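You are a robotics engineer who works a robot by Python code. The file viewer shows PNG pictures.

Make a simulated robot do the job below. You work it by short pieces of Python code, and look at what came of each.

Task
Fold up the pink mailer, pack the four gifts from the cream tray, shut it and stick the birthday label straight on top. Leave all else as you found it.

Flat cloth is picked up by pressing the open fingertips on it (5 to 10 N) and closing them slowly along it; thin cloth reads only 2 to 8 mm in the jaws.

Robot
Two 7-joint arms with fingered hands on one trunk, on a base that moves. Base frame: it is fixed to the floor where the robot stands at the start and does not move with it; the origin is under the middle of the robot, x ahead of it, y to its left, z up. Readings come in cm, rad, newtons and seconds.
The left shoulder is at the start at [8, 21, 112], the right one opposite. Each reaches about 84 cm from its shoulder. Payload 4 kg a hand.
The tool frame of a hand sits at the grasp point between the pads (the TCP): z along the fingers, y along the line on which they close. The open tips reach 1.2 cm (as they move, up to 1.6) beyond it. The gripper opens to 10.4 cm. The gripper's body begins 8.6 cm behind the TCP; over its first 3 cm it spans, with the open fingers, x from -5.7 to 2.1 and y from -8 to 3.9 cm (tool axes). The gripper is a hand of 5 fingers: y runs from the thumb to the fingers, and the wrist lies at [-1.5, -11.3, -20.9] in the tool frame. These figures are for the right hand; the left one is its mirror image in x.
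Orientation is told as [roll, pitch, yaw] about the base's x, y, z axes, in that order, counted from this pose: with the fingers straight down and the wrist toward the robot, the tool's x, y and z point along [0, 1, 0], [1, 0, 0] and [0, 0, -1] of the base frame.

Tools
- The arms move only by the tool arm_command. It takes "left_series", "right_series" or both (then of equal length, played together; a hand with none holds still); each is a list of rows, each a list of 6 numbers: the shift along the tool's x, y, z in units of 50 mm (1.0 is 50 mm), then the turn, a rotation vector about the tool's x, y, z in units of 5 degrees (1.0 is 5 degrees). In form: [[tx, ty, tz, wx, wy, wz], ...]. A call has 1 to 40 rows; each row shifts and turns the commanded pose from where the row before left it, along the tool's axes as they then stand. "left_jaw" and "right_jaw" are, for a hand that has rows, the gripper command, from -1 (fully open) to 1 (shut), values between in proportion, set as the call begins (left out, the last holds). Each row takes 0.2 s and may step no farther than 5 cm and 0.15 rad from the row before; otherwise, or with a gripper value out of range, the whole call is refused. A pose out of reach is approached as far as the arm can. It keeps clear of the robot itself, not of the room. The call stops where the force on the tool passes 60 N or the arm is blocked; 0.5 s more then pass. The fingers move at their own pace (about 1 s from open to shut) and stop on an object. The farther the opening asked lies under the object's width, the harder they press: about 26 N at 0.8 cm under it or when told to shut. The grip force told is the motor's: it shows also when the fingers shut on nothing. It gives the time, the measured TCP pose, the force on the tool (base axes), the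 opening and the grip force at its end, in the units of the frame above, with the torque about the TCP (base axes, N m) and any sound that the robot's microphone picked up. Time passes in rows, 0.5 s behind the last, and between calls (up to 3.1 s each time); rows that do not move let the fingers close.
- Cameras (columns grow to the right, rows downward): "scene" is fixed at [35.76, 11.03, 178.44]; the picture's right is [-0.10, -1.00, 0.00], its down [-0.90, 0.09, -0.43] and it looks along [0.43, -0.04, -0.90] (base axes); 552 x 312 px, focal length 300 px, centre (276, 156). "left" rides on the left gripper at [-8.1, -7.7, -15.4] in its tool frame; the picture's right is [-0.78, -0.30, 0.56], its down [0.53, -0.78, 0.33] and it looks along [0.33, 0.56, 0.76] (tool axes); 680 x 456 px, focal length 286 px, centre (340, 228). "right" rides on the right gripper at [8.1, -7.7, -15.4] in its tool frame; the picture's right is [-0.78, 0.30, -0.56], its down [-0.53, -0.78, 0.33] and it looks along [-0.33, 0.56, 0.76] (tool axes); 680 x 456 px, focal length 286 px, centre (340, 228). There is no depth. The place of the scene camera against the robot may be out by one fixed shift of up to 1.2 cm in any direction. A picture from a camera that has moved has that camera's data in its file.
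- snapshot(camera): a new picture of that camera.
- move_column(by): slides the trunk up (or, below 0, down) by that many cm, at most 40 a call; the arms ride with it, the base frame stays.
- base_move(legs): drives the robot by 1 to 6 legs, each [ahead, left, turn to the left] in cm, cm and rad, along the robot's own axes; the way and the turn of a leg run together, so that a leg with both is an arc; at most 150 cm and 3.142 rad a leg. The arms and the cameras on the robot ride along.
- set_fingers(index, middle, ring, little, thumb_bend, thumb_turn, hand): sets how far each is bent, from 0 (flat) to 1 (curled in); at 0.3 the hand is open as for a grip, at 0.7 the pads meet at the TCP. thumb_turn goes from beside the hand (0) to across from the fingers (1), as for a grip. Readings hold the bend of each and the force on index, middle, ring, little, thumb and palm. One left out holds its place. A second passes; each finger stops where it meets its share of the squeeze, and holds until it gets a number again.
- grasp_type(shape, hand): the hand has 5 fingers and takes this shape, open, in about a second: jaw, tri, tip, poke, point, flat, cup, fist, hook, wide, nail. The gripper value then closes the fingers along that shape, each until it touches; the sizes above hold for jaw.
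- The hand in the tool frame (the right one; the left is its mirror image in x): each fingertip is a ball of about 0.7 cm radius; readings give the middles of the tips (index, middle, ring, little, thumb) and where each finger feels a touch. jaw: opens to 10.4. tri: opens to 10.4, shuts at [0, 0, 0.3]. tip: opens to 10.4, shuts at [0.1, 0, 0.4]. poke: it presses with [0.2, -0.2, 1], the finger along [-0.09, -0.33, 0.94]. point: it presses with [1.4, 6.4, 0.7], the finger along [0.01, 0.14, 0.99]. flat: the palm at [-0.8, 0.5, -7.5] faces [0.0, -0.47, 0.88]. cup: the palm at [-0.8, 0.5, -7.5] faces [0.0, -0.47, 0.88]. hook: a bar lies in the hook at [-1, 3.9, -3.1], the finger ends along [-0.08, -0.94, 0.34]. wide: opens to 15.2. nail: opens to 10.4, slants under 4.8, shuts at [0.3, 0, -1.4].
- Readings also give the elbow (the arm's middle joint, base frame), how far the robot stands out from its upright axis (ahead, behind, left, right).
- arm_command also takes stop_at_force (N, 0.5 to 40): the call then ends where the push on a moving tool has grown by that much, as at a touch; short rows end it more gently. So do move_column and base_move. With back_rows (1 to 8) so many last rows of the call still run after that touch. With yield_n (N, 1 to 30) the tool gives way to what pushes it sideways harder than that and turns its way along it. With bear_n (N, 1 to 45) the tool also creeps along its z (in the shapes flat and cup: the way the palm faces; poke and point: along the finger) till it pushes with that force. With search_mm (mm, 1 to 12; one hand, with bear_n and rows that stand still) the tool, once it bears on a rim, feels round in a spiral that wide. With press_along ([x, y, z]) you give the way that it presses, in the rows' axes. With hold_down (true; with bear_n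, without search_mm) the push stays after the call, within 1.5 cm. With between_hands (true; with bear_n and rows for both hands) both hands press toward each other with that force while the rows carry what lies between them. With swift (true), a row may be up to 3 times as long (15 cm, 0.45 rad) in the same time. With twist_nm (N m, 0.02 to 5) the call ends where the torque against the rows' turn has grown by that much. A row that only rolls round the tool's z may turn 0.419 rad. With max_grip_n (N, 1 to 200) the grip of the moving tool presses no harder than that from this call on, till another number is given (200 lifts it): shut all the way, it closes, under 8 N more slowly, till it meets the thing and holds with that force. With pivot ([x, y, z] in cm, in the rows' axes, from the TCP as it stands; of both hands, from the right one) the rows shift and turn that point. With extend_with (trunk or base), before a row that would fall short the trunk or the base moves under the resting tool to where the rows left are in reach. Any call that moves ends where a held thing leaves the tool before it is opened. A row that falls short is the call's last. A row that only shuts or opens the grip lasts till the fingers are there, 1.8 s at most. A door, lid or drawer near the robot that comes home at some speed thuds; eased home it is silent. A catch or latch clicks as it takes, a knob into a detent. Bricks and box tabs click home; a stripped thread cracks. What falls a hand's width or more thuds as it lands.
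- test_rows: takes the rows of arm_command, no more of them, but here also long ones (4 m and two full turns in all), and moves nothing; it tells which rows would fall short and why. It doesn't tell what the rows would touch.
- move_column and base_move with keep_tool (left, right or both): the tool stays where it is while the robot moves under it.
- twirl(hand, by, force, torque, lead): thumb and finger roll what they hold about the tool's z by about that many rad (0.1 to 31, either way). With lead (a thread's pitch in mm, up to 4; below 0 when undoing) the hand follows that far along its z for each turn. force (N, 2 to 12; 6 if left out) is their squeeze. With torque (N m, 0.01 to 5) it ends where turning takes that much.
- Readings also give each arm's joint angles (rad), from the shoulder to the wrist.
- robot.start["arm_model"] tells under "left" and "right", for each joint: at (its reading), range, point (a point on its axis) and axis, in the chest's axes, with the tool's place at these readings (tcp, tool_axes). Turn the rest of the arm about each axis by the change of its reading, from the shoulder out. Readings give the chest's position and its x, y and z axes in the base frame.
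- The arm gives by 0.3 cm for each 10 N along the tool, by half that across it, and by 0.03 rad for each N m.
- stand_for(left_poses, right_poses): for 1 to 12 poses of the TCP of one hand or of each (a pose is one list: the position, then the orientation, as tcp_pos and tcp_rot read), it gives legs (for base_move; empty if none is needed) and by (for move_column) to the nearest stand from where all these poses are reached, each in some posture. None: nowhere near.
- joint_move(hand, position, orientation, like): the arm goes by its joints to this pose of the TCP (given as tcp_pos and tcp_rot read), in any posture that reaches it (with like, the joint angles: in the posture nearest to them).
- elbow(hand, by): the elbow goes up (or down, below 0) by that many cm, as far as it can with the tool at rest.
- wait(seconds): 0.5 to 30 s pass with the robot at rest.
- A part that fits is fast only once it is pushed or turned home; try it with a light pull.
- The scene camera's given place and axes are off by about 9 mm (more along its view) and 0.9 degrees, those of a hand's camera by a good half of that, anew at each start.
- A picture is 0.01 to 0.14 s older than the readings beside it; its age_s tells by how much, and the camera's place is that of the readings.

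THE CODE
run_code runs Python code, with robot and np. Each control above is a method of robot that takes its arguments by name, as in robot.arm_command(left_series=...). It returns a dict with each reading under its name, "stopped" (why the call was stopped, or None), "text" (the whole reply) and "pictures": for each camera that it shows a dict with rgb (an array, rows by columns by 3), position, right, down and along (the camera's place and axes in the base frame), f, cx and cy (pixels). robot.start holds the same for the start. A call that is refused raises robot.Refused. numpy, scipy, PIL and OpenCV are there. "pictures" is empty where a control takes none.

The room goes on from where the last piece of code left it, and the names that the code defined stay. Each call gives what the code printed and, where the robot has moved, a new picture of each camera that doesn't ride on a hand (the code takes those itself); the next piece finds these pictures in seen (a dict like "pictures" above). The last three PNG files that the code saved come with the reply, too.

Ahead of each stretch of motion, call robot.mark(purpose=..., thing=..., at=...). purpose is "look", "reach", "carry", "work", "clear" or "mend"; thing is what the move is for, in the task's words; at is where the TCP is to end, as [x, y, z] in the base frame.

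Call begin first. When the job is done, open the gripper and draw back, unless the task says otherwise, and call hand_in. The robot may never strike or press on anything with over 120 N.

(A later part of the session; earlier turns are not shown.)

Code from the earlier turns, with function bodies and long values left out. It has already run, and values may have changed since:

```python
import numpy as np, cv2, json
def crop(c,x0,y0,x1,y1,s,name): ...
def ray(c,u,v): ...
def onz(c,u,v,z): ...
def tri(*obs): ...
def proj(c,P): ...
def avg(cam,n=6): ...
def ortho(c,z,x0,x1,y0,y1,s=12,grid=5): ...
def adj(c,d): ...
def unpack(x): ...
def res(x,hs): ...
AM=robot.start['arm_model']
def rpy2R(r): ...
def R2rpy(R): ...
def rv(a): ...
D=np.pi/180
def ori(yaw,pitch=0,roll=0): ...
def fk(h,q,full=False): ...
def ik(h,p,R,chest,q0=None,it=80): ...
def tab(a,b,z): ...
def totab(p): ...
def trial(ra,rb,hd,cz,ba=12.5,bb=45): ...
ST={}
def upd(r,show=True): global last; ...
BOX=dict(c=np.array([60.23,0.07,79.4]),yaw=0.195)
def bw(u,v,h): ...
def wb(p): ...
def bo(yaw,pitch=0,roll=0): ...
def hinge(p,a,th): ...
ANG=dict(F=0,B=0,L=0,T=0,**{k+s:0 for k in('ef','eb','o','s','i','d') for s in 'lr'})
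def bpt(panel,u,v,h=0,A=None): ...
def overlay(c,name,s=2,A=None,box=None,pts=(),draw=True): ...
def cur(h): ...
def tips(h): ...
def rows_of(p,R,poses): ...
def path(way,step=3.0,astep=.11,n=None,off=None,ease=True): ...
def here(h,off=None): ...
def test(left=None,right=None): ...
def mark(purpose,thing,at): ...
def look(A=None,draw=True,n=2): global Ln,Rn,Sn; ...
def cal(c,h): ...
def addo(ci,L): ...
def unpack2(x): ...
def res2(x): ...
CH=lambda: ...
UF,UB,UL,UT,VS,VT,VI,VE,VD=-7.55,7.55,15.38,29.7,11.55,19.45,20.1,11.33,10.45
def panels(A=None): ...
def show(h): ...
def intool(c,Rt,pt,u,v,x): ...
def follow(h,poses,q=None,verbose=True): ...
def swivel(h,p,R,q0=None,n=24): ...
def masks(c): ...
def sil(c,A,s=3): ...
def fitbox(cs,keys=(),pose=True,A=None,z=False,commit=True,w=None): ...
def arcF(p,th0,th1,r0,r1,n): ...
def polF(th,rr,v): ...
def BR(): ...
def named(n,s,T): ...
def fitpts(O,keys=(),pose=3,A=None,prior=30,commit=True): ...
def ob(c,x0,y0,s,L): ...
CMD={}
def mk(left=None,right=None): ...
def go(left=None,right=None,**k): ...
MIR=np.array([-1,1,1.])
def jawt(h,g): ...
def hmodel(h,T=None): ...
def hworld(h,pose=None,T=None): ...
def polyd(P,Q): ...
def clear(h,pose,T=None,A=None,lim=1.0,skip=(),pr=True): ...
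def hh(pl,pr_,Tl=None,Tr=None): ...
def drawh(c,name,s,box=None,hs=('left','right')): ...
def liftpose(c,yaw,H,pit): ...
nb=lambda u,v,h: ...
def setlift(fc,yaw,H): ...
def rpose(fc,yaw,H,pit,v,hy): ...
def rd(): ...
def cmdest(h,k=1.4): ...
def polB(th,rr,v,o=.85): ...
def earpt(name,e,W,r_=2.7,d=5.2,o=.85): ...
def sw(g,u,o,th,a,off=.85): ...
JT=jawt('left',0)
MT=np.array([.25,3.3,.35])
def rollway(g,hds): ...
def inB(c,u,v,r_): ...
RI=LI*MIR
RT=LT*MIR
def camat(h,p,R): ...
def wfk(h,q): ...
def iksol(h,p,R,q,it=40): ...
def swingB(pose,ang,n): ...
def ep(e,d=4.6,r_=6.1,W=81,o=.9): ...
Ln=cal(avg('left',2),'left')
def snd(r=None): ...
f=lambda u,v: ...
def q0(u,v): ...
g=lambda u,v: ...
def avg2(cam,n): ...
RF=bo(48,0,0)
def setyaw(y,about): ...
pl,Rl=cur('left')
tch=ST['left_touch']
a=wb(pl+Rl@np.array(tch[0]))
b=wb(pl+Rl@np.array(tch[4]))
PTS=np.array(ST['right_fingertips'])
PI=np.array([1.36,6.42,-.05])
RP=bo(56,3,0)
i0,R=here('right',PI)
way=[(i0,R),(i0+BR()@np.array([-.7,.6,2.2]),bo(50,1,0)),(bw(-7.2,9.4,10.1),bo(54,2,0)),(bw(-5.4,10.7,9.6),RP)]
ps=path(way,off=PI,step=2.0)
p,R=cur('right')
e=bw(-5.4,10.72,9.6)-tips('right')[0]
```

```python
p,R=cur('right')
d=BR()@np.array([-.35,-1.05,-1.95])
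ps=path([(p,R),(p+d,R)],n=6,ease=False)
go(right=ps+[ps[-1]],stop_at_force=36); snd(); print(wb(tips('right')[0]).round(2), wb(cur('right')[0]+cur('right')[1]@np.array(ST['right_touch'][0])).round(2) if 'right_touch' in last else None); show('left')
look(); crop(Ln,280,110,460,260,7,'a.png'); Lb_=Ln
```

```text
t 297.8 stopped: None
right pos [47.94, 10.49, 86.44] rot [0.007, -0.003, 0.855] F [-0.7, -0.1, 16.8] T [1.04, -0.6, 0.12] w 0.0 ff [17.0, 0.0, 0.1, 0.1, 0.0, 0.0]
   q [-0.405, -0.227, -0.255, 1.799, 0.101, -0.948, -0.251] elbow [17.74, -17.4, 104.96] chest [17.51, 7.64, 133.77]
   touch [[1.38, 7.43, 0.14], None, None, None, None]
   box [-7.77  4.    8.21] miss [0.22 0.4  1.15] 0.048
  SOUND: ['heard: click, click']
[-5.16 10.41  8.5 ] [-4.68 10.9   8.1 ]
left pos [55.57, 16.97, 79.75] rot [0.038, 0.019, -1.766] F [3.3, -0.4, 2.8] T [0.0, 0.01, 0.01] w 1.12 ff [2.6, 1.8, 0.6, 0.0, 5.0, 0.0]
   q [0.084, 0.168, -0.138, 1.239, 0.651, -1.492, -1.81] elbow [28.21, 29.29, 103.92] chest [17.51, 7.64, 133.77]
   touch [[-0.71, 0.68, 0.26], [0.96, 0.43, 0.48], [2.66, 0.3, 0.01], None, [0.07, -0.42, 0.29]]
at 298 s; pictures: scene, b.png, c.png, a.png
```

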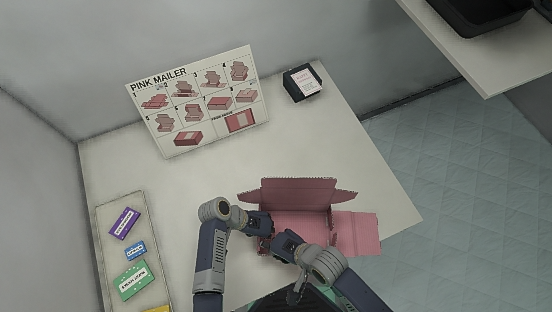

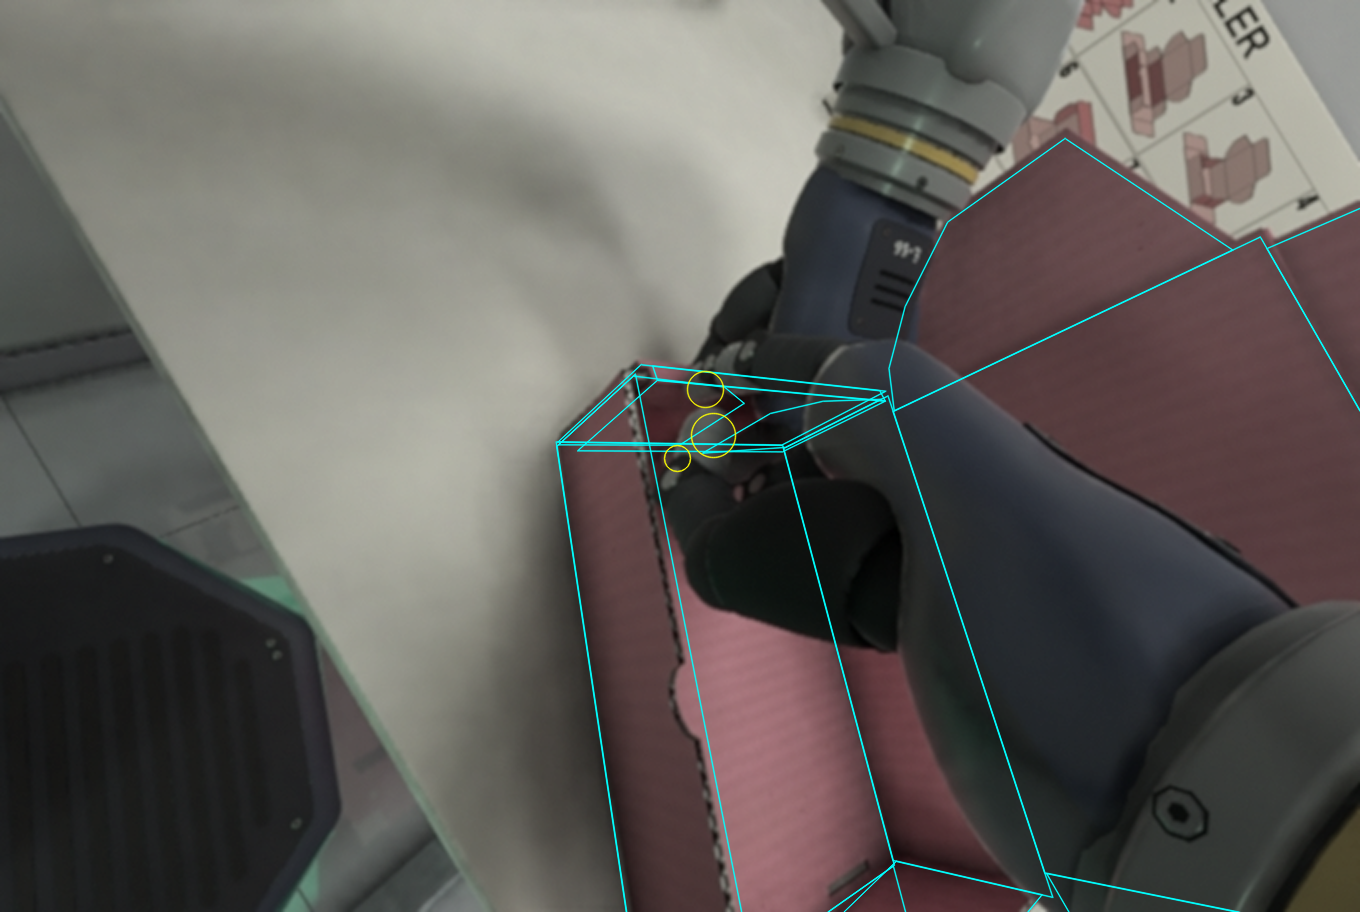

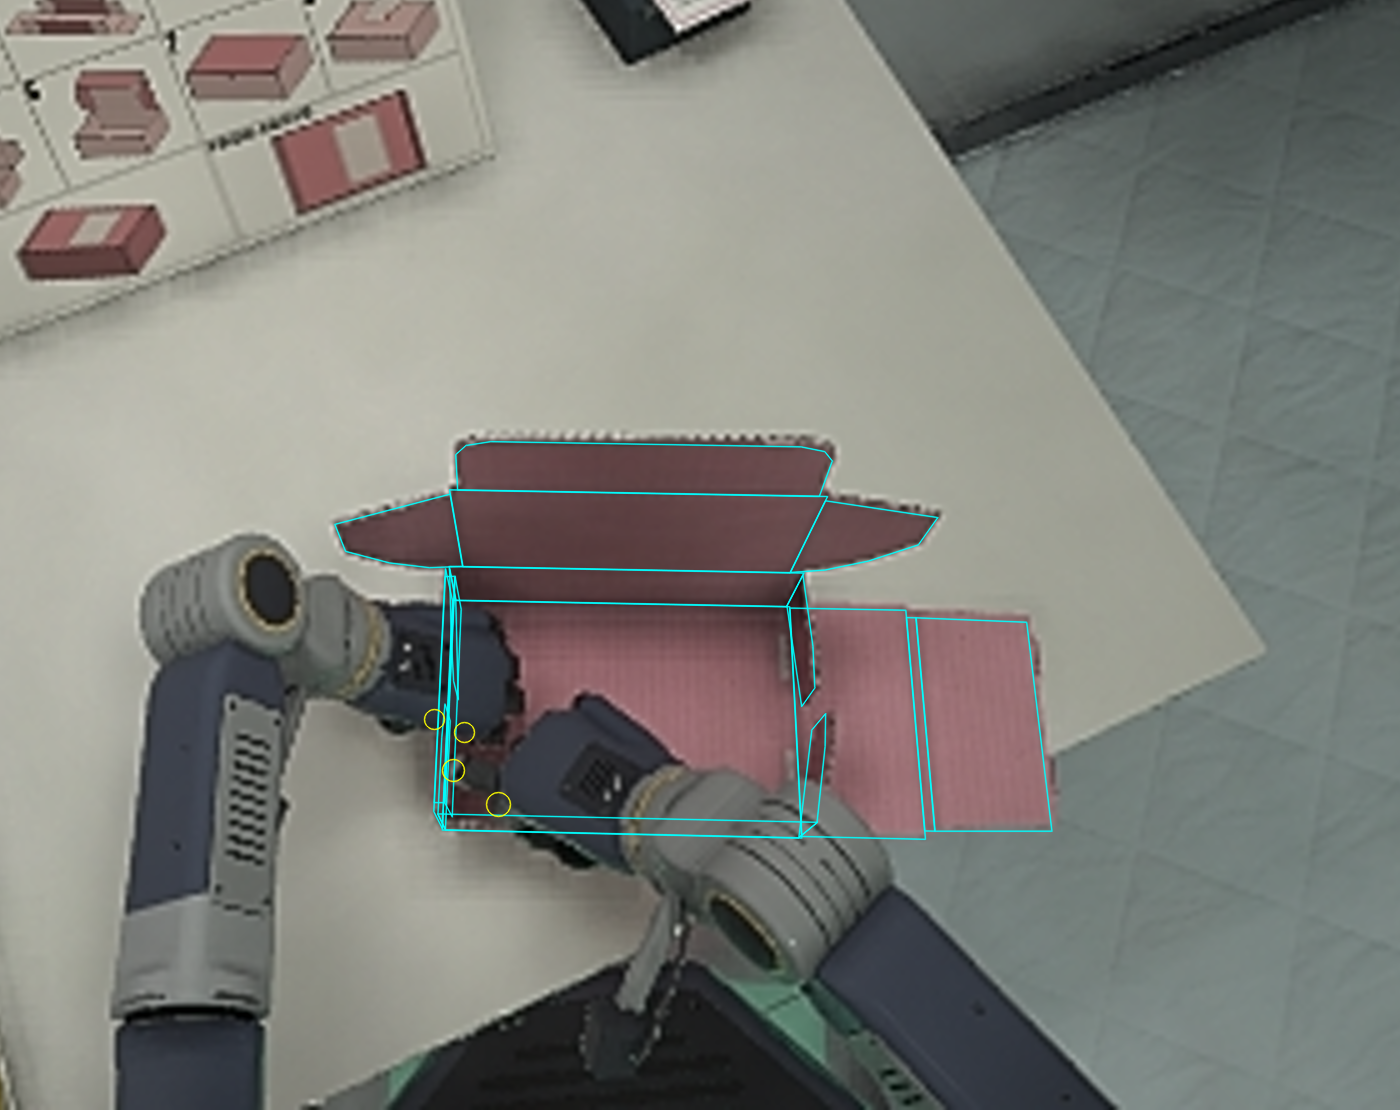

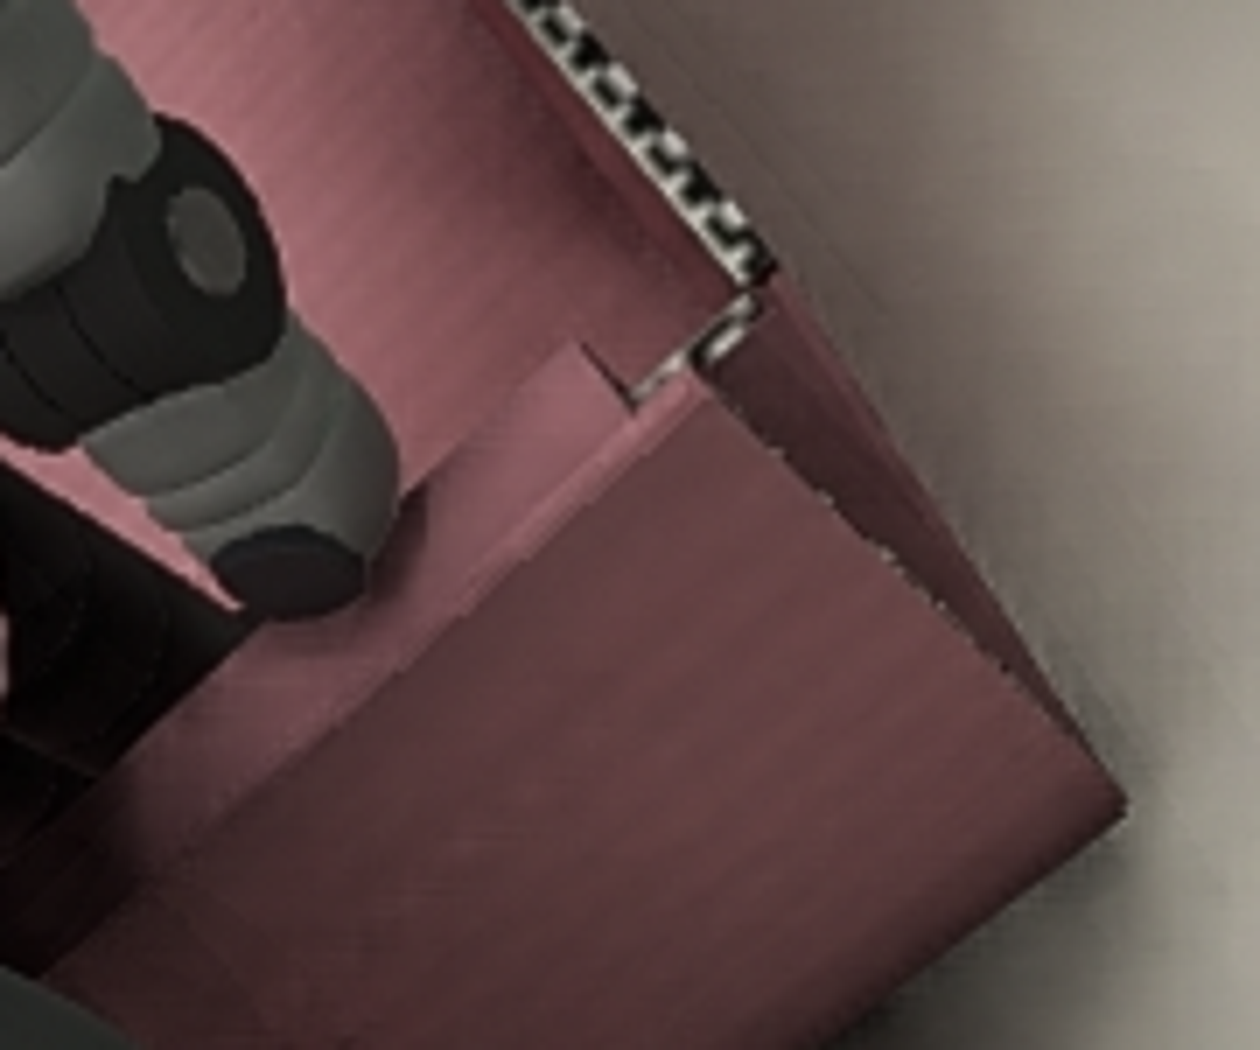

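```python
ANG.update(F=86,B=89,ol=90,sl=90,il=90,efl=90,ebl=90,ebr=85,efr=80)
print('overhang',[totab(bw(*x))[:2].round(1) for x in((-6.85,-27.7,0),(-5.4,-26.3,0),(0,-27.7,0),(-7,-19.5,0))])
print('RI',RI,'RT',np.round(RT,1))
PTS=np.array([[1.36,6.42,-.05],[-1.03,-.71,-5.65],[-2.49,-1.02,-6.31],[-3.75,-.99,-6.61],[1.74,3.15,-2.66]]); PI=PTS[0]; PTL=PTS*MIR; PL=PTL[0]
FT=PTS.copy(); FT[0]=RI
def fl(e,a,u,off,th=0):
    A={'or':e,'sr':th/2,'ir':th/2}; return bpt('ir',u,-(VI+a),-off,A),A
CMD['right']=cmdest('right',1.0)
i0,R=here('right',PI)
RA=bo(45,-12,0); Pf=fl(0,6.1,-5.4,2.4)[0]; hd=RA[:,1].copy(); hd[2]=0; hd/=np.linalg.norm(hd)
pre=(Pf-hd*4.5+[0,0,1.5]-RA@RI,RA)
p,R=cur('right')
wr=[CMD['right'],(p+BR()@np.array([-.8,-1.5,3]),bo(55,2,0)),(bw(-13,-12,12),bo(50,-4,0)),(pre[0]+[0,2.5,7],bo(46,-10,0)),pre]
psr=path(wr,step=4.0); print(len(psr),wb(pre[0]).round(1)); follow('right',psr)
for x in psr: print(wb(x[0]).round(1),clear('right',x,PTS,lim=.7,pr=False,skip=('ol','sl','il','efl')),totab(x[0])[0].round(1))
RL=bo(-56,18,0); hold=(bw(2.0,1.5,.85)-RL@PL,RL)
print('left hold',wb(hold[0]).round(1),clear('left',hold,PTL,lim=1.5,pr=False))
pl,Rl=cur('left')
wl=[(pl,Rl),(pl+[0,0,5],Rl),(pl+BR()@np.array([0,-.8,9.0]),bo(-86,4,0)),(hold[0]+[0,0,9.5],bo(-60,15,0))]
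psl=path(wl,step=3); print(len(psl)); follow('left',psl+path([wl[-1],hold]))
for x in psl: print(wb(x[0]).round(1),clear('left',x,jawt('left',.4),lim=.7,pr=False))
```

```text
overhang [array([-4.1, 17.5]), array([-2.2, 18.1]), array([ 2.2, 14.7]), array([-0.9, 25. ])]
RI [ 1.13  9.72 -2.48] RT [[ 1.1  9.7 -2.5]
 [-1.1 -0.7 -5.7]
 [-2.5 -0.9 -6.3]
 [-3.6 -1.  -6.7]
 [ 1.7  3.5 -3.1]]
17 [-14.1 -36.5  -5.3]
right min margin 0.03 joint 2 at row 9; maxerr 0.0 end q [-0.8  -0.75  0.88  1.02  2.08 -0.94 -2.21] elbow [  9. -28. 113.] elbow zmin 105 bmax 30
[-8.1  3.4  9.7] [] 7.5
[-8.6  2.5 11.2] [] 6.6
[-9.3  0.7 11.5] [] 5.2
[-10.3  -1.9  11.7] [] 3.2
[-11.4  -5.4  11.9] [] 0.8
[-12.5  -9.2  12. ] [] -1.7
[-13.1 -12.7  12. ] [] -3.7
[-13.6 -16.4  11.5] [] -5.6
[-13.9 -20.4  10.4] [] -7.6
[-14.3 -24.2   8.9] [] -9.4
[-14.4 -27.8   7. ] [] -11.1
[-14.5 -30.7   5. ] [] -12.3
[-14.5 -32.9   3. ] [] -13.2
[-14.4 -34.4   1.1] [] -13.7
[-14.3 -35.4  -1.2] [('table', 'itip', np.float64(-0.5))] -14.0
[-14.2 -36.1  -3.5] [('table', 'itip', np.float64(-2.7))] -14.2
[-14.1 -36.5  -5.3] [('table', 'itip', np.float64(-4.5))] -14.4
left hold [-0.3  7.3  2.8] [('base', 'itip', np.float64(0.1)), ('B', 'lf', np.float64(1.2)), ('L', 'lf', np.float64(0.9)), ('table', 'itip', np.float64(0.3))]
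11
left min margin 0.35 joint 6 at row 3; maxerr 0.0 end q [-0.13  0.13 -0.25  1.4   0.26 -1.28 -0.74] elbow [ 27.  29. 104.] elbow zmin 104 bmax 71
[-0.9 11.3  2.9] []
[-0.9 11.3  4.7] []
[-0.9 11.3  6.7] []
[-0.9 10.9  9.3] []
[-0.9 10.4 10.7] []
[-0.8  9.8 11.3] []
[-0.7  9.3 11.7] []
[-0.6  8.7 12. ] []
[-0.5  8.2 12.2] []
[-0.4  7.7 12.3] []
[-0.3  7.3 12.3] []
at 298 s; pictures: none, as the robot has not moved
```

```python
import inspect
for h in('left','right'): print(h,np.round(AM[h]['range'],2).tolist())
print({k:ST[k] for k in ST if k not in('text','pictures')})
look()
```

```text
(h, p, R, chest, q0=None, it=80)
left [[-1.87, 1.87], [-1.15, 2.16], [-2.57, 2.57], [0.03, 2.57], [-2.86, 2.86], [-2.01, 2.01], [-3.0, 3.0]]
right [[-1.87, 1.87], [-1.15, 2.16], [-2.57, 2.57], [0.03, 2.57], [-2.86, 2.86], [-2.01, 2.01], [-3.0, 3.0]]
{'stopped': None, 'time_s': 297.8, 'left_tcp_pos': [55.57, 16.97, 79.75], 'left_tcp_rot': [0.038, 0.019, -1.766], 'left_ft_force': [3.3, -0.4, 2.8], 'left_wrist_torque': [0.0, 0.01, 0.01], 'left_gripper_width': 1.12, 'left_finger_force': 8.4, 'left_shape': 'jaw', 'left_bend': [0.69, 0.68, 0.69, 0.7, 0.66, 1.0], 'left_finger forces': [2.6, 1.8, 0.6, 0.0, 5.0, 0.0], 'left_fingertips': [[-0.62, 1.1, 0.29], [1.09, 0.97, 0.31], [2.78, 0.85, -0.02], [4.22, 1.02, -1.29], [0.02, -0.98, 0.22]], 'left_joint angles': [0.084, 0.168, -0.138, 1.239, 0.651, -1.492, -1.81], 'left_elbow': [28.21, 29.29, 103.92], 'right_tcp_pos': [47.94, 10.49, 86.44], 'right_tcp_rot': [0.007, -0.003, 0.855], 'right_ft_force': [-0.7, -0.1, 16.8], 'right_wrist_torque': [1.04, -0.6, 0.12], 'right_gripper_width': 0.0, 'right_finger_force': 0.0, 'right_shape': 'point', 'right_bend': [0.24, 1.0, 1.0, 1.0, 0.99, 0.88], 'right_finger forces': [17.0, 0.0, 0.1, 0.1, 0.0, 0.0],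 'right_fingertips': [[1.5, 6.76, -0.26], [-1.03, -0.71, -5.65], [-2.49, -1.02, -6.31], [-3.75, -0.99, -6.61], [1.74, 3.15, -2.66]], 'right_joint angles': [-0.405, -0.227, -0.255, 1.799, 0.101, -0.948, -0.251], 'right_elbow': [17.74, -17.4, 104.96], 'trunk travel left (down, up)': [-71.3, 12.7], 'robot x, y, heading': [17.36, 7.76, -0.001], 'stands out': [44.9, 27.0, 28.0, 31.4], 'chest position': [17.51, 7.64, 133.77], 'chest axes': [[1.0, -0.0014, -0.0004], [0.0014, 1.0, 0.0001], [0.0004, -0.0001, 1.0]], 'left_mean force': [-0.37, -0.18, -0.2], 'right_mean force': [-0.02, -0.19, -0.14], "left joints allow a turn about the tool's z of": [1.92, -3.665], "right joints allow a turn about the tool's z of": [1.92, -3.316], 'left_touch': [[-0.71, 0.68, 0.26], [0.96, 0.43, 0.48], [2.66, 0.3, 0.01], None, [0.07, -0.42, 0.29]], 'stopped in row 5 (left hand)': "the force on the tool changed by as much as was asked; the commanded pose now lies on the row's line, as far along as the tool got", 'left_still pressing with': 5, 'stopped in row 8 (left hand)': "the force on the tool changed by as much as was asked; the commanded pose now lies on the row's line, as far along as the tool got", 'right_touch': [[1.38, 7.43, 0.14], None, None, None, None], 'stopped in row 8 (right hand)': "the force on the tool changed by as much as was asked; the commanded pose now lies on the row's line, as far along as the tool got", 'stopped in row 6 (right hand)': "the force on the tool changed by as much as was asked; the commanded pose now lies on the row's line, as far along as the tool got", 'stopped in row 9 (right hand)': "the force on the tool changed by as much as was asked; the commanded pose now lies on the row's line, as far along as the tool got", 'right_still pressing with': 11, 'taken': '',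 'stops so far': '1, the hardest at 61 N', 'stopped in row 3 (left hand)': 'the force on the tool passed its limit at 61 N (the readings are from after the stop); the commanded pose is now the measured one', 'stopped in row 9 (left hand)': 'the held thing left the tool; the commanded pose is now the measured one', 'stopped in row 4 (right hand)': "the force on the tool changed by as much as was asked; the commanded pose now lies on the row's line, as far along as the tool got", 'heard': 'click, click'}
at 298 s; pictures: a.png, b.png, c.png
```

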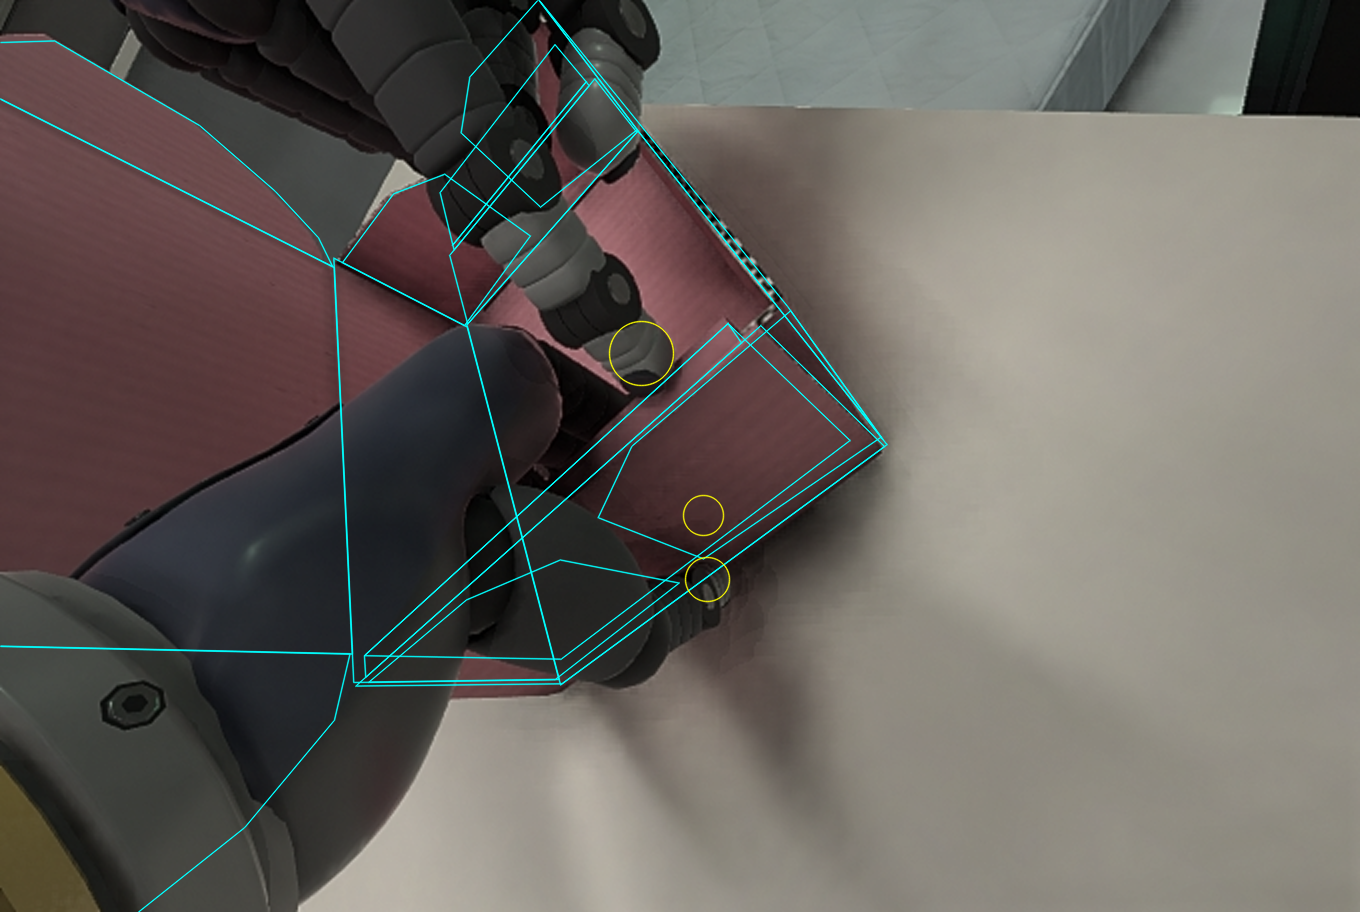

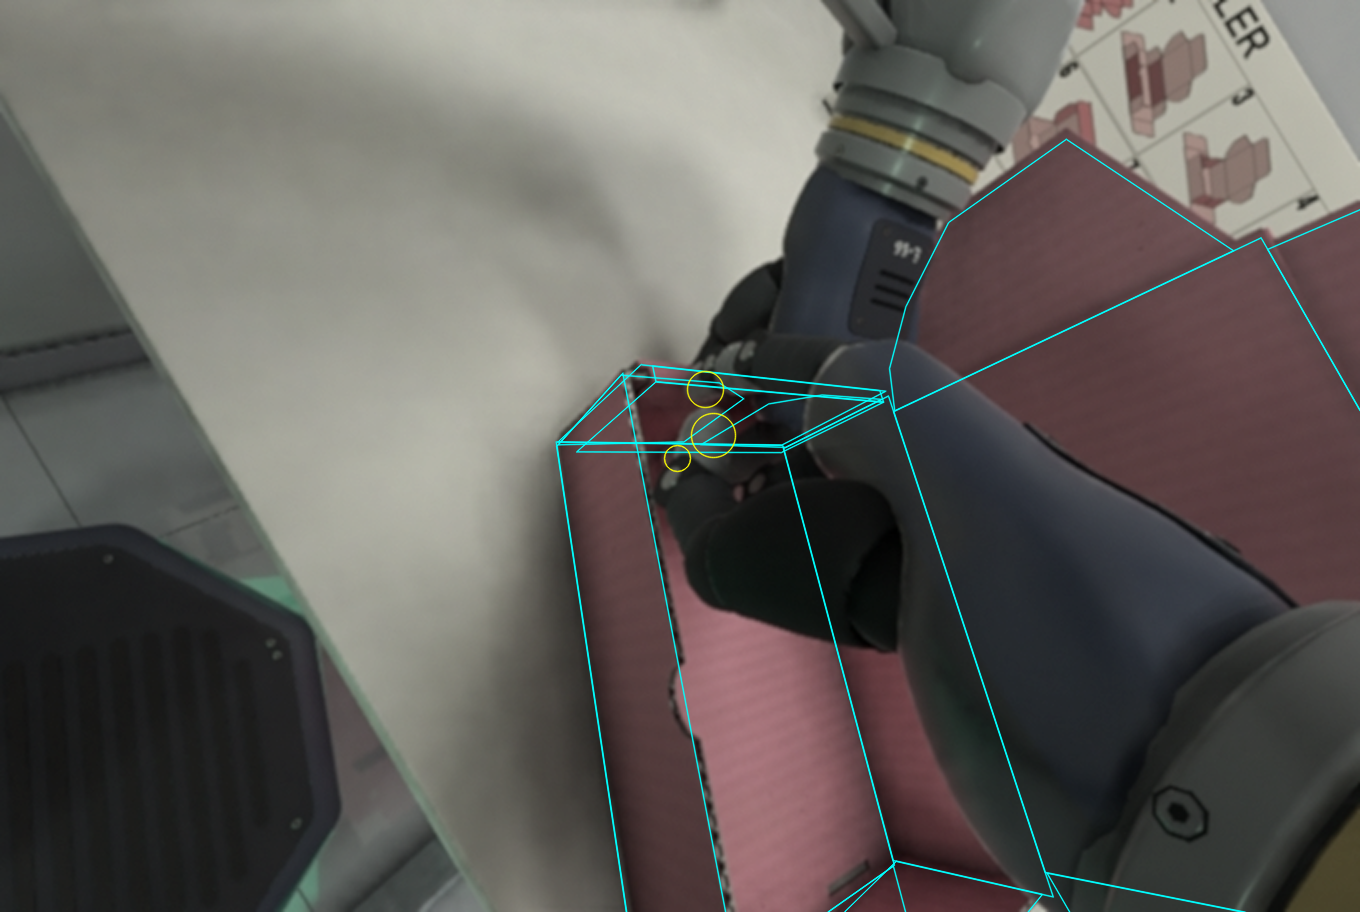

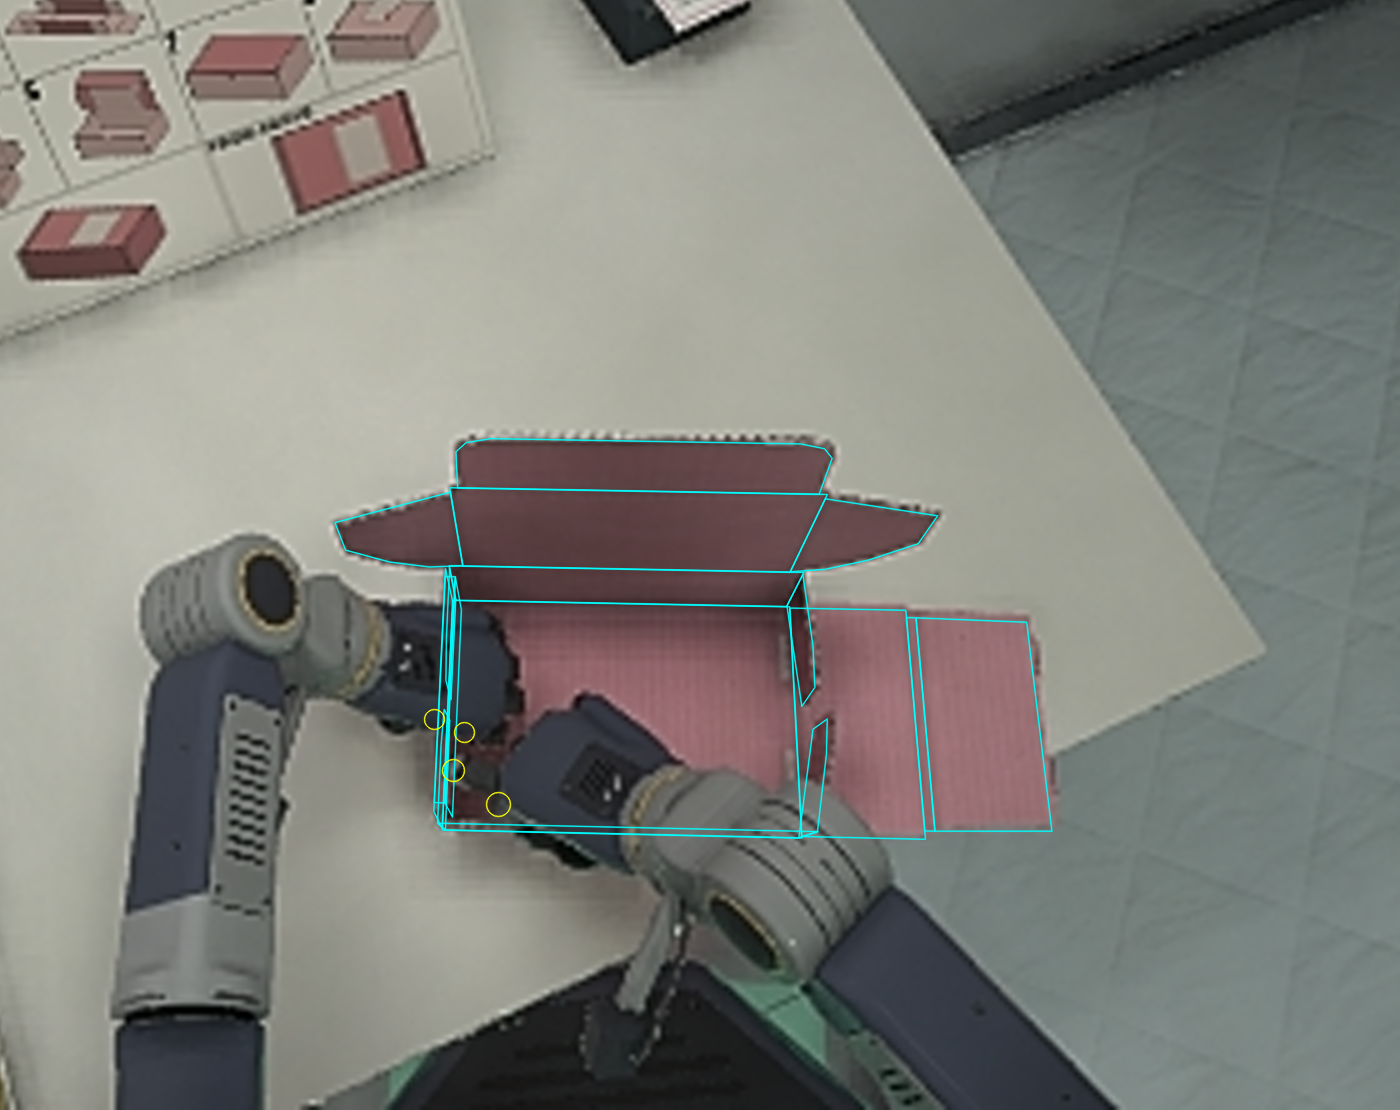

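```python
print('RI',RI,'FT',np.round(FT,2))
S,N=hmodel('right',FT)
for s,n in zip(S,N): print(n,np.round(s,1),end=' | ')
print()
def tclear(h,pose,T):
    P,r_,N=hworld(h,pose,T); out=[]
    for p,q,n in zip(P,r_,N):
        a,b,z=totab(p)
        d=np.linalg.norm([max(-a,0),max(-b,0),max(z-78.08,0)])-q
        out.append((round(d,1),n))
    return min(out)
for hd in(0,10,20,30,45):
  for pi in(-12,-25):
    R=bo(hd,pi); tip=fl(0,6.1,-5.4,2.4)[0]; p=tip-R@np.array(RI)
    way=[here('right',RI),(here('right',RI)[0]+[0,0,4],cur('right')[1]),(bw(-9,-10,14),bo((55+hd)/2,pi/2)),(bw(-11,-27,4),R),(bw(-9,-27,-2),R),(tip,R)]
    ps=path(way,off=RI,step=4)
    print(hd,pi,'tcp',wb(p).round(1),'table',tclear('right',(p,R),FT),clear('right',(p,R),FT,pr=False)); follow('right',ps)
```

```text
RI [ 1.13  9.72 -2.48] FT [[ 1.13  9.72 -2.48]
 [-1.03 -0.71 -5.65]
 [-2.49 -1.02 -6.31]
 [-3.75 -0.99 -6.61]
 [ 1.74  3.15 -2.66]]
if [ 0.9  1.9 -8.   1. ] | if [ 0.9  3.1 -7.3  1. ] | if [ 1.   4.3 -6.6  1. ] | if [ 1.   5.4 -5.9  0.9] | if [ 1.   6.5 -5.1  0.8] | if [ 1.1  7.6 -4.3  0.8] | if [ 1.1  8.7 -3.4  0.8] | itip [ 1.1  9.7 -2.5  0.7] | mf [-1.1  2.  -8.   1. ] | mf [-1.1  2.5 -6.6  1. ] | mf [-1.1  2.8 -5.5  1. ] | mf [-1.1  2.7 -4.8  0.9] | mf [-1.1  2.3 -4.5  0.8] | mf [-1.   1.6 -4.5  0.8] | mf [-1.   0.6 -4.9  0.8] | mtip [-1.  -0.7 -5.6  0.7] | rf [-2.9  1.8 -8.2  1. ] | rf [-2.8  2.2 -6.8  1. ] | rf [-2.8  2.3 -5.8  1. ] | rf [-2.7  2.1 -5.1  0.9] | rf [-2.7  1.7 -4.8  0.8] | rf [-2.6  1.1 -5.   0.8] | rf [-2.5  0.1 -5.4  0.8] | rtip [-2.5 -1.  -6.3  0.7] | lf [-4.7  1.4 -8.6  1. ] | lf [-4.6  1.8 -7.4  1. ] | lf [-4.4  2.  -6.5  1. ] | lf [-4.3  1.9 -5.9  0.9] | lf [-4.2  1.6 -5.6  0.8] | lf [-4.   1.  -5.6  0.8] | lf [-3.9  0.1 -6.   0.8] | ltip [-3.8 -1.  -6.6  0.7] | thumb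 [ 0.3 -2.7 -9.4  1.7] | thumb [ 0.5 -2.5 -8.1  1.7] | thumb [ 0.7 -2.1 -6.9  1.7] | thumb [ 0.8 -1.6 -5.9  1.7] | thumb [ 1.  -1.  -5.   1.6] | thumb [ 1.2 -0.2 -4.2  1.4] | thumb [ 1.4  0.8 -3.6  1.2] | thumb [ 1.6  1.9 -3.   0.9] | ttip [ 1.7  3.1 -2.7  0.7] | palm [ 0.   0.8 -9.   1.9] | palm [  0.   -1.2 -10.5   2.2] | palm [  0.   -3.2 -12.3   2.3] | palm [-1.9  0.8 -9.   1.9] | palm [ -1.9  -1.2 -10.5   2.2] | palm [ -1.9  -3.2 -12.3   2.3] | palm [-3.8  0.8 -9.   1.9] | palm [ -3.8  -1.2 -10.5   2.2] | palm [ -3.8  -3.2 -12.3   2.3] | wrist [ -1.5  -5.5 -14.    3. ] | wrist [ -1.5  -7.5 -16.3   3.8] | wrist [ -1.5 -11.3 -20.9   4.8] | cam [  8.5  -8.3 -16.2   2.3] | cam [  5.   -8.5 -17.    1.2] | 
0 -12 tcp [-14.4 -27.3  -6.8] table (np.float64(1.5), 'itip') [('ir', 'if', np.float64(0.7)), ('table', 'thumb', np.float64(-4.3))]
right min margin -0.04 joint 2 at row 10; maxerr 0.0 end q [-0.2  -0.75  0.2   1.32  0.13  0.25  0.09] elbow [  4. -17. 113.] elbow zmin 105 bmax 35
0 -25 tcp [-13.2 -27.3  -8.8] table (np.float64(1.5), 'itip') [('table', 'thumb', np.float64(-6.3))]
right min margin -0.00 joint 2 at row 10; maxerr 0.0 end q [-0.21 -0.62  0.2   1.    0.13  0.68  0.07] elbow [  7. -17. 110.] elbow zmin 105 bmax 35
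10 -12 tcp [-14.1 -28.9  -6.8] table (np.float64(1.5), 'itip') [('ir', 'if', np.float64(0.7)), ('table', 'thumb', np.float64(-4.3))]
right min margin -0.07 joint 2 at row 11; maxerr 0.0 end q [-0.61 -0.81  0.26  1.29  0.45  0.33 -0.04] elbow [  6. -26. 114.] elbow zmin 105 bmax 30
10 -25 tcp [-12.8 -28.7  -8.8] table (np.float64(1.5), 'itip') [('table', 'thumb', np.float64(-6.3))]
right min margin -0.02 joint 2 at row 10; maxerr 0.0 end q [-0.64 -0.67  0.24  0.95  0.39  0.75  0.03] elbow [  9. -25. 111.] elbow zmin 105 bmax 30
20 -12 tcp [-13.5 -30.3  -6.8] table (np.float64(1.5), 'itip') [('ir', 'if', np.float64(0.6)), ('table', 'thumb', np.float64(-4.3))]
right min margin -0.12 joint 2 at row 11; maxerr 0.0 end q [-1.02 -0.89  0.24  1.23  0.78  0.47 -0.14] elbow [ 12. -34. 116.] elbow zmin 105 bmax 30
20 -25 tcp [-12.3 -29.9  -8.8] table (np.float64(1.5), 'itip') [('table', 'thumb', np.float64(-6.3))]
right min margin -0.06 joint 2 at row 10; maxerr 0.0 end q [-1.03 -0.73  0.2   0.88  0.65  0.87  0.01] elbow [ 14. -32. 113.] elbow zmin 105 bmax 30
30 -12 tcp [-12.6 -31.7  -6.8] table (np.float64(1.5), 'itip') [('ir', 'if', np.float64(0.5)), ('table', 'thumb', np.float64(-4.3))]
right min margin -0.20 joint 2 at row 11; maxerr 0.0 end q [-1.43 -0.97  0.11  1.16  1.08  0.67 -0.16] elbow [ 21. -39. 118.] elbow zmin 105 bmax 30
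30 -25 tcp [-11.6 -31.1  -8.8] table (np.float64(1.5), 'itip') [('table', 'thumb', np.float64(-6.3))]
right min margin -0.12 joint 2 at row 10; maxerr 0.0 end q [-1.37 -0.76  0.09  0.79  0.88  1.01  0.03] elbow [ 21. -35. 114.] elbow zmin 105 bmax 30
45 -12 tcp [-11.  -33.4  -6.8] table (np.float64(1.5), 'itip') [('ir', 'if', np.float64(0.4)), ('table', 'thumb', np.float64(-4.3))]
right min margin 0.01 joint 2 at row 10; maxerr 0.0 end q [-0.86 -0.68  0.86  1.02  2.06 -0.85 -2.18] elbow [ 11. -27. 111.] elbow zmin 105 bmax 30
45 -25 tcp [-10.1 -32.5  -8.8] table (np.float64(1.5), 'itip') [('table', 'thumb', np.float64(-6.3))]
right min margin 0.00 joint 2 at row 9; maxerr 0.0 end q [-1.08 -0.57  1.    0.59  2.43 -1.14 -2.55] elbow [ 16. -28. 109.] elbow zmin 105 bmax 30
at 298 s; pictures: none, as the robot has not moved
```

```python
def chk(h,ps,T,A=None,lim=1.0,skip=()):
    worst={}
    for i,pose in enumerate(ps):
        for k,n,d in clear(h,pose,T,A[i] if isinstance(A,list) else A,lim,skip,pr=False):
            if k=='table': d,n=tclear(h,pose,T)
            if d<lim and(k not in worst or d<worst[k][0]): worst[k]=(float(d),n,i)
    print(h,'clear',worst)
for hd,pi in((60,-12),(70,-12),(70,-5),(80,-10)):
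    R=bo(hd,pi); tip=fl(0,6.0,-5.4,2.4)[0]
    dirn=BR()@np.array([np.cos(hd*D),np.sin(hd*D),0])
    s0=here('right',RI)
    way=[s0,(s0[0]+[0,0,4],s0[1]),(bw(-4,-10,17),bo(hd,pi/2)),(bw(-5,-27,13),bo(hd,pi/2)),(tip-5*dirn+[0,0,5],R),(tip-3.5*dirn+[0,0,.5],R),(tip,R)]
    ps=path(way,off=RI,step=4)
    print(hd,pi,len(ps),'tcp',wb(ps[-1][0]).round(1)); o=follow('right',ps); chk('right',ps[3:],FT)
    lift=[(tip,R)]+[(fl(e,a,u,of)[0],bo(h_,p_)) for e,a,u,of,h_,p_ in((12,5.6,-5.2,1.6,hd,pi-3),(35,5.2,-4.4,1.0,hd+3,-18),(60,5.0,-3,.85,78,-20),(80,5,-2,.85,82,-20))]
    pl=path(lift,off=RI,step=2.5); o2=follow('right',pl,o[-1][3])
    rw=rollway(-1,[80]*4+[84,88,90,92])[3:]
    pr_=path([(a,b) for a,b,_ in rw],off=jawt('right',0)[1],step=2); o3=follow('right',pr_,o2[-1][3])
print(JT if 'JT' in globals() else None, MT)
```

```text
60 -12 21 tcp [ -8.9 -34.5  -6.8]
right min margin 0.19 joint 6 at row 12; maxerr 0.0 end q [-1.07 -0.31  1.8   0.85  1.19 -1.4  -2.23] elbow [ 19. -20. 105.] elbow zmin 105 bmax 33
right clear {'ir': (0.5, 'if', 17)}
right min margin 0.31 joint 6 at row 7; maxerr 0.0 end q [-1.3  -0.29  1.74  1.33  1.25 -1.68 -1.86] elbow [ 21. -21. 105.] elbow zmin 104 bmax 29
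right min margin 0.28 joint 6 at row 0; maxerr 0.0 end q [-0.9  -0.02  1.05  1.49  0.8  -1.56 -1.69] elbow [ 23. -14. 104.] elbow zmin 104 bmax 31
70 -12 21 tcp [ -7.4 -34.9  -6.8]
right min margin -0.13 joint 6 at row 12; maxerr 0.0 end q [ 0.61  0.37  1.04  0.72  0.08 -1.68 -2.62] elbow [ 34. -18. 105.] elbow zmin 104 bmax 34
right clear {'ir': (0.6, 'if', 17)}
right min margin -0.04 joint 6 at row 8; maxerr 0.0 end q [-0.21  0.2   1.18  1.33  0.62 -2.02 -2.12] elbow [ 30. -10. 104.] elbow zmin 104 bmax 32
right min margin 0.29 joint 6 at row 0; maxerr 0.0 end q [-0.93 -0.03  1.08  1.49  0.81 -1.56 -1.69] elbow [ 23. -14. 104.] elbow zmin 104 bmax 31
70 -5 21 tcp [ -7.6 -35.4  -5.7]
right min margin -0.11 joint 6 at row 13; maxerr 0.0 end q [ 0.4   0.27  1.04  0.93  0.2  -1.66 -2.5 ] elbow [ 32. -15. 105.] elbow zmin 104 bmax 34
right clear {'ir': (0.2, 'if', 17)}
right min margin -0.03 joint 6 at row 8; maxerr 0.0 end q [-0.15  0.18  1.09  1.33  0.66 -2.01 -2.09] elbow [ 29. -11. 104.] elbow zmin 104 bmax 32
right min margin 0.24 joint 6 at row 0; maxerr 0.0 end q [-0.76 -0.02  0.92  1.49  0.8  -1.57 -1.7 ] elbow [ 23. -13. 104.] elbow zmin 104 bmax 32
80 -10 21 tcp [ -5.9 -35.3  -6.5]
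right min margin -0.16 joint 6 at row 12; maxerr 0.0 end q [ 0.67  0.41  0.81  0.64  0.09 -1.67 -2.63] elbow [ 35. -19. 106.] elbow zmin 104 bmax 33
right clear {'ir': (0.5, 'if', 17)}
right min margin -0.03 joint 6 at row 7; maxerr 0.0 end q [-0.05  0.15  0.94  1.33  0.72 -1.99 -2.07] elbow [ 29. -12. 104.] elbow zmin 104 bmax 32
right min margin 0.21 joint 6 at row 0; maxerr 0.0 end q [-0.56 -0.02  0.73  1.49  0.79 -1.57 -1.7 ] elbow [ 23. -13. 104.] elbow zmin 104 bmax 32
[[-0.6   3.3   0.35]
 [ 1.1   3.3   0.4 ]
 [ 2.75  3.4   0.  ]
 [ 4.25  3.35 -1.55]
 [-0.   -3.4   0.25]] [0.25 3.3  0.35]
at 298 s; pictures: none, as the robot has not moved
```

```python
hd=55;R=bo(hd,-12); tip=fl(0,6.0,-5.4,2.4)[0]; dirn=BR()@np.array([np.cos(hd*D),np.sin(hd*D),0])
s0=here('right',RI)
stop1=(tip-4.5*dirn+[0,0,9.5],bo(hd,-10))
way=[s0,(s0[0]+[0,0,3],s0[1]),(bw(-4,0,16),bo(hd,-2)),(bw(-5,-16,15),bo(hd,-6)),stop1]
psr=path(way,off=RI,step=4.2); print(len(psr)); o=follow('right',psr); chk('right',psr[2:],PTS); chk('right',psr[-1:],FT)
ps2=path([stop1,(tip-4*dirn+[0,0,1.2],R),(tip,R)],off=RI,step=2.5); o2=follow('right',ps2,o[-1][3]); chk('right',ps2,FT)
lift=[(tip,R)]+[(fl(e,a,u,of)[0],bo(h_,p_)) for e,a,u,of,h_,p_ in((12,5.6,-5.2,1.6,hd,-15),(35,5.2,-4.4,1.0,hd+3,-19),(60,5.0,-3,.85,66,-22),(80,5,-2,.85,74,-22))]
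pl=path(lift,off=RI,step=2.5); o3=follow('right',pl,o2[-1][3])
# left
p0,R0=cur('left'); holdR=bo(-58,16); holdp=bw(1.0,2.0,.85)
pre=(holdp+[0,0,10.5]-holdR@np.array(PL),holdR)
psl=[(p0,R0)]*2+path([(p0,R0),(p0+[0,0,4],R0),(p0+[0,0,10],bo(-92,2)),pre],step=2.2,n=len(psr)-2)
JL=jawt('left',.3)
chk('left',psl[3:],JL); follow('left',psl); print('hh',min(hh(a,b,JL,PTS) for a,b in zip(psl[2:],psr[2:])))
print('pre',wb(pre[0]).round(1)); chk('left',[pre],PTL)
dn=path([(holdp+[0,0,10.5],holdR),(holdp,holdR)],off=PL); chk('left',dn,PTL,lim=2,skip=('base',))
for a,b,A in rollway(-1,[74]*4+[80,86,90,92])[3:]:
    pose=(a-b@jawt('right',0)[1],b); print(A,'hh',hh(dn[-1],pose,PTL,jawt('right',0)),clear('left',dn[-1],PTL,A,2,('base',),False))
test(psl,psr)
```

```text
15
right min margin 0.44 joint 4 at row 5; maxerr 0.0 end q [-0.62 -0.55  1.33  1.31  1.38 -1.46 -1.93] elbow [ 11. -21. 108.] elbow zmin 105 bmax 32
right clear {}
right clear {}
right min margin 0.58 joint 6 at row 0; maxerr 0.0 end q [-0.87 -0.4   1.44  0.91  1.4  -1.26 -2.17] elbow [ 16. -21. 106.] elbow zmin 106 bmax 28
right clear {'ir': (0.4, 'if', 6)}
right min margin 0.48 joint 6 at row 11; maxerr 0.0 end q [-0.95 -0.35  1.36  1.4   1.38 -1.53 -1.82] elbow [ 17. -21. 106.] elbow zmin 106 bmax 28
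left clear {}
left min margin 0.26 joint 6 at row 7; maxerr 0.0 end q [-0.11  0.15 -0.24  1.72  0.29 -1.6  -0.73] elbow [ 28.  29. 104.] elbow zmin 104 bmax 70
hh (np.float64(2.3), 'if', 'itip')
pre [-1.1  8.  13.1]
left clear {}
left clear {'L': (1.9, 'lf', 2), 'table': (0.3, 'itip', 5), 'sl': (1.4, 'ltip', 5), 'il': (1.4, 'ltip', 5)}
{'or': 80, 'sr': 5.0, 'ir': 5.0} hh (np.float64(16.1), 'if', 'itip') [('L', 'lf', np.float64(1.9)), ('ol', 'ltip', np.float64(2.0)), ('sl', 'ltip', np.float64(1.4)), ('il', 'ltip', np.float64(1.4)), ('table', 'itip', np.float64(0.3))]
{'or': 91, 'sr': 11.0, 'ir': 11.0} hh (np.float64(12.7), 'if', 'mtip') [('L', 'lf', np.float64(1.9)), ('ol', 'ltip', np.float64(2.0)), ('sl', 'ltip', np.float64(1.4)), ('il', 'ltip', np.float64(1.4)), ('table', 'itip', np.float64(0.3))]
{'or': 91, 'sr': 27.5, 'ir': 27.5} hh (np.float64(9.4), 'if', 'mtip') [('L', 'lf', np.float64(1.9)), ('ol', 'ltip', np.float64(2.0)), ('sl', 'ltip', np.float64(1.4)), ('il', 'ltip', np.float64(1.4)), ('table', 'itip', np.float64(0.3))]
{'or': 91, 'sr': 46.0, 'ir': 46.0} hh (np.float64(7.0), 'if', 'mf') [('L', 'lf', np.float64(1.9)), ('ol', 'ltip', np.float64(2.0)), ('sl', 'ltip', np.float64(1.4)), ('il', 'ltip', np.float64(1.4)), ('table', 'itip', np.float64(0.3))]
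{'or': 90, 'sr': 65.0, 'ir': 65.0} hh (np.float64(6.8), 'if', 'rf') [('L', 'lf', np.float64(1.9)), ('ol', 'ltip', np.float64(2.0)), ('sl', 'ltip', np.float64(1.4)), ('il', 'ltip', np.float64(1.4)), ('table', 'itip', np.float64(0.3))]
every row is in reach
left fingertips at the last pose, as now bent (base frame): [[54.8, 12.6, 90.5], [56.3, 13.4, 90.5], [57.9, 14.1, 90.8], [59.3, 14.3, 92.0], [54.5, 14.6, 91.2]]
right fingertips at the last pose, as now bent (base frame): [[41.9, -25.1, 82.6], [38.4, -32.9, 86.8], [39.2, -34.2, 87.3], [40.1, -35.1, 87.7], [39.1, -28.0, 84.4]]
at 298 s; pictures: scene
```

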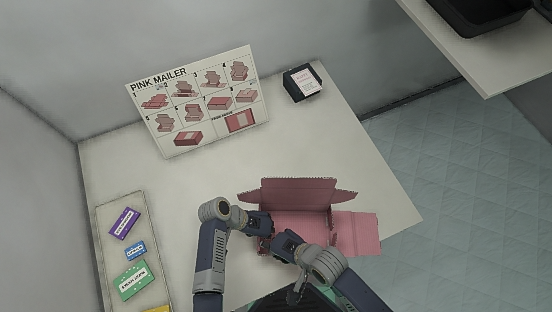

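```python
holdp=bw(.8,1.2,.85); pre=(holdp+[0,0,10.5]-holdR@np.array(PL),holdR)
psl=[(p0,R0)]*2+path([(p0,R0),(p0+[0,0,4],R0),(p0+[0,0,10],bo(-92,2)),pre],step=2.2,n=len(psr)-2)
mark('reach','right side flap of the pink mailer',psr[-1][0])
go(psl,psr,left_jaw=0.3); snd()
upd(robot.grasp_type(shape='point',hand='left'))
upd(robot.set_fingers(index=0,hand='right')); show('right'); print(ST['right_fingertips'],ST['left_fingertips'])
look()
```

```text
t 302.0 stopped: None
left pos [54.63, 12.87, 91.21] rot [-0.004, 0.281, -1.131] F [0.0, -0.2, -0.6] T [-0.03, 0.01, 0.02] w 3.53 ff [0.1, 0.0, 0.0, 0.2, 0.0, 0.0]
   q [-0.122, 0.138, -0.251, 1.731, 0.284, -1.593, -0.705] elbow [27.68, 28.91, 103.8] chest [17.64, 7.6, 133.8]
   box [-1.38  7.11 12.98] miss [-0.07 -0.05 -0.09] 0.007
right pos [38.46, -31.26, 81.11] rot [-0.002, -0.157, 0.853] F [-0.2, 0.0, 0.0] T [0.01, -0.02, 0.0] w 9.6 ff [0.0, 0.0, 0.0, 0.1, 0.0, 0.1]
   q [-0.628, -0.574, 1.321, 1.311, 1.396, -1.438, -1.937] elbow [10.87, -21.71, 108.98] chest [17.64, 7.6, 133.8]
   box [-12.52 -38.55   2.88] miss [-0.29 -0.6  -0.09] 0.018
  SOUND: []
t 303.6 stopped: None
t 304.7 stopped: None
right pos [38.46, -31.25, 81.11] rot [-0.002, -0.158, 0.853] F [-0.2, 0.4, 0.2] T [-0.02, -0.03, 0.02] w 4.86 ff [0.1, 0.0, 0.0, 0.0, 0.0, 0.1]
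   q [-0.628, -0.574, 1.321, 1.311, 1.396, -1.438, -1.937] elbow [10.87, -21.71, 108.98] chest [17.64, 7.59, 133.8]
[[1.21, 9.4, -2.2], [-1.03, -0.71, -5.65], [-2.49, -1.02, -6.31], [-3.75, -0.99, -6.61], [1.74, 3.15, -2.66]] [[-1.46, 6.31, -0.02], [1.03, -0.65, -5.79], [2.51, -0.88, -6.25], [3.71, -0.99, -6.65], [-1.81, 3.12, -2.67]]
at 305 s; pictures: scene, a.png, b.png, c.png
```

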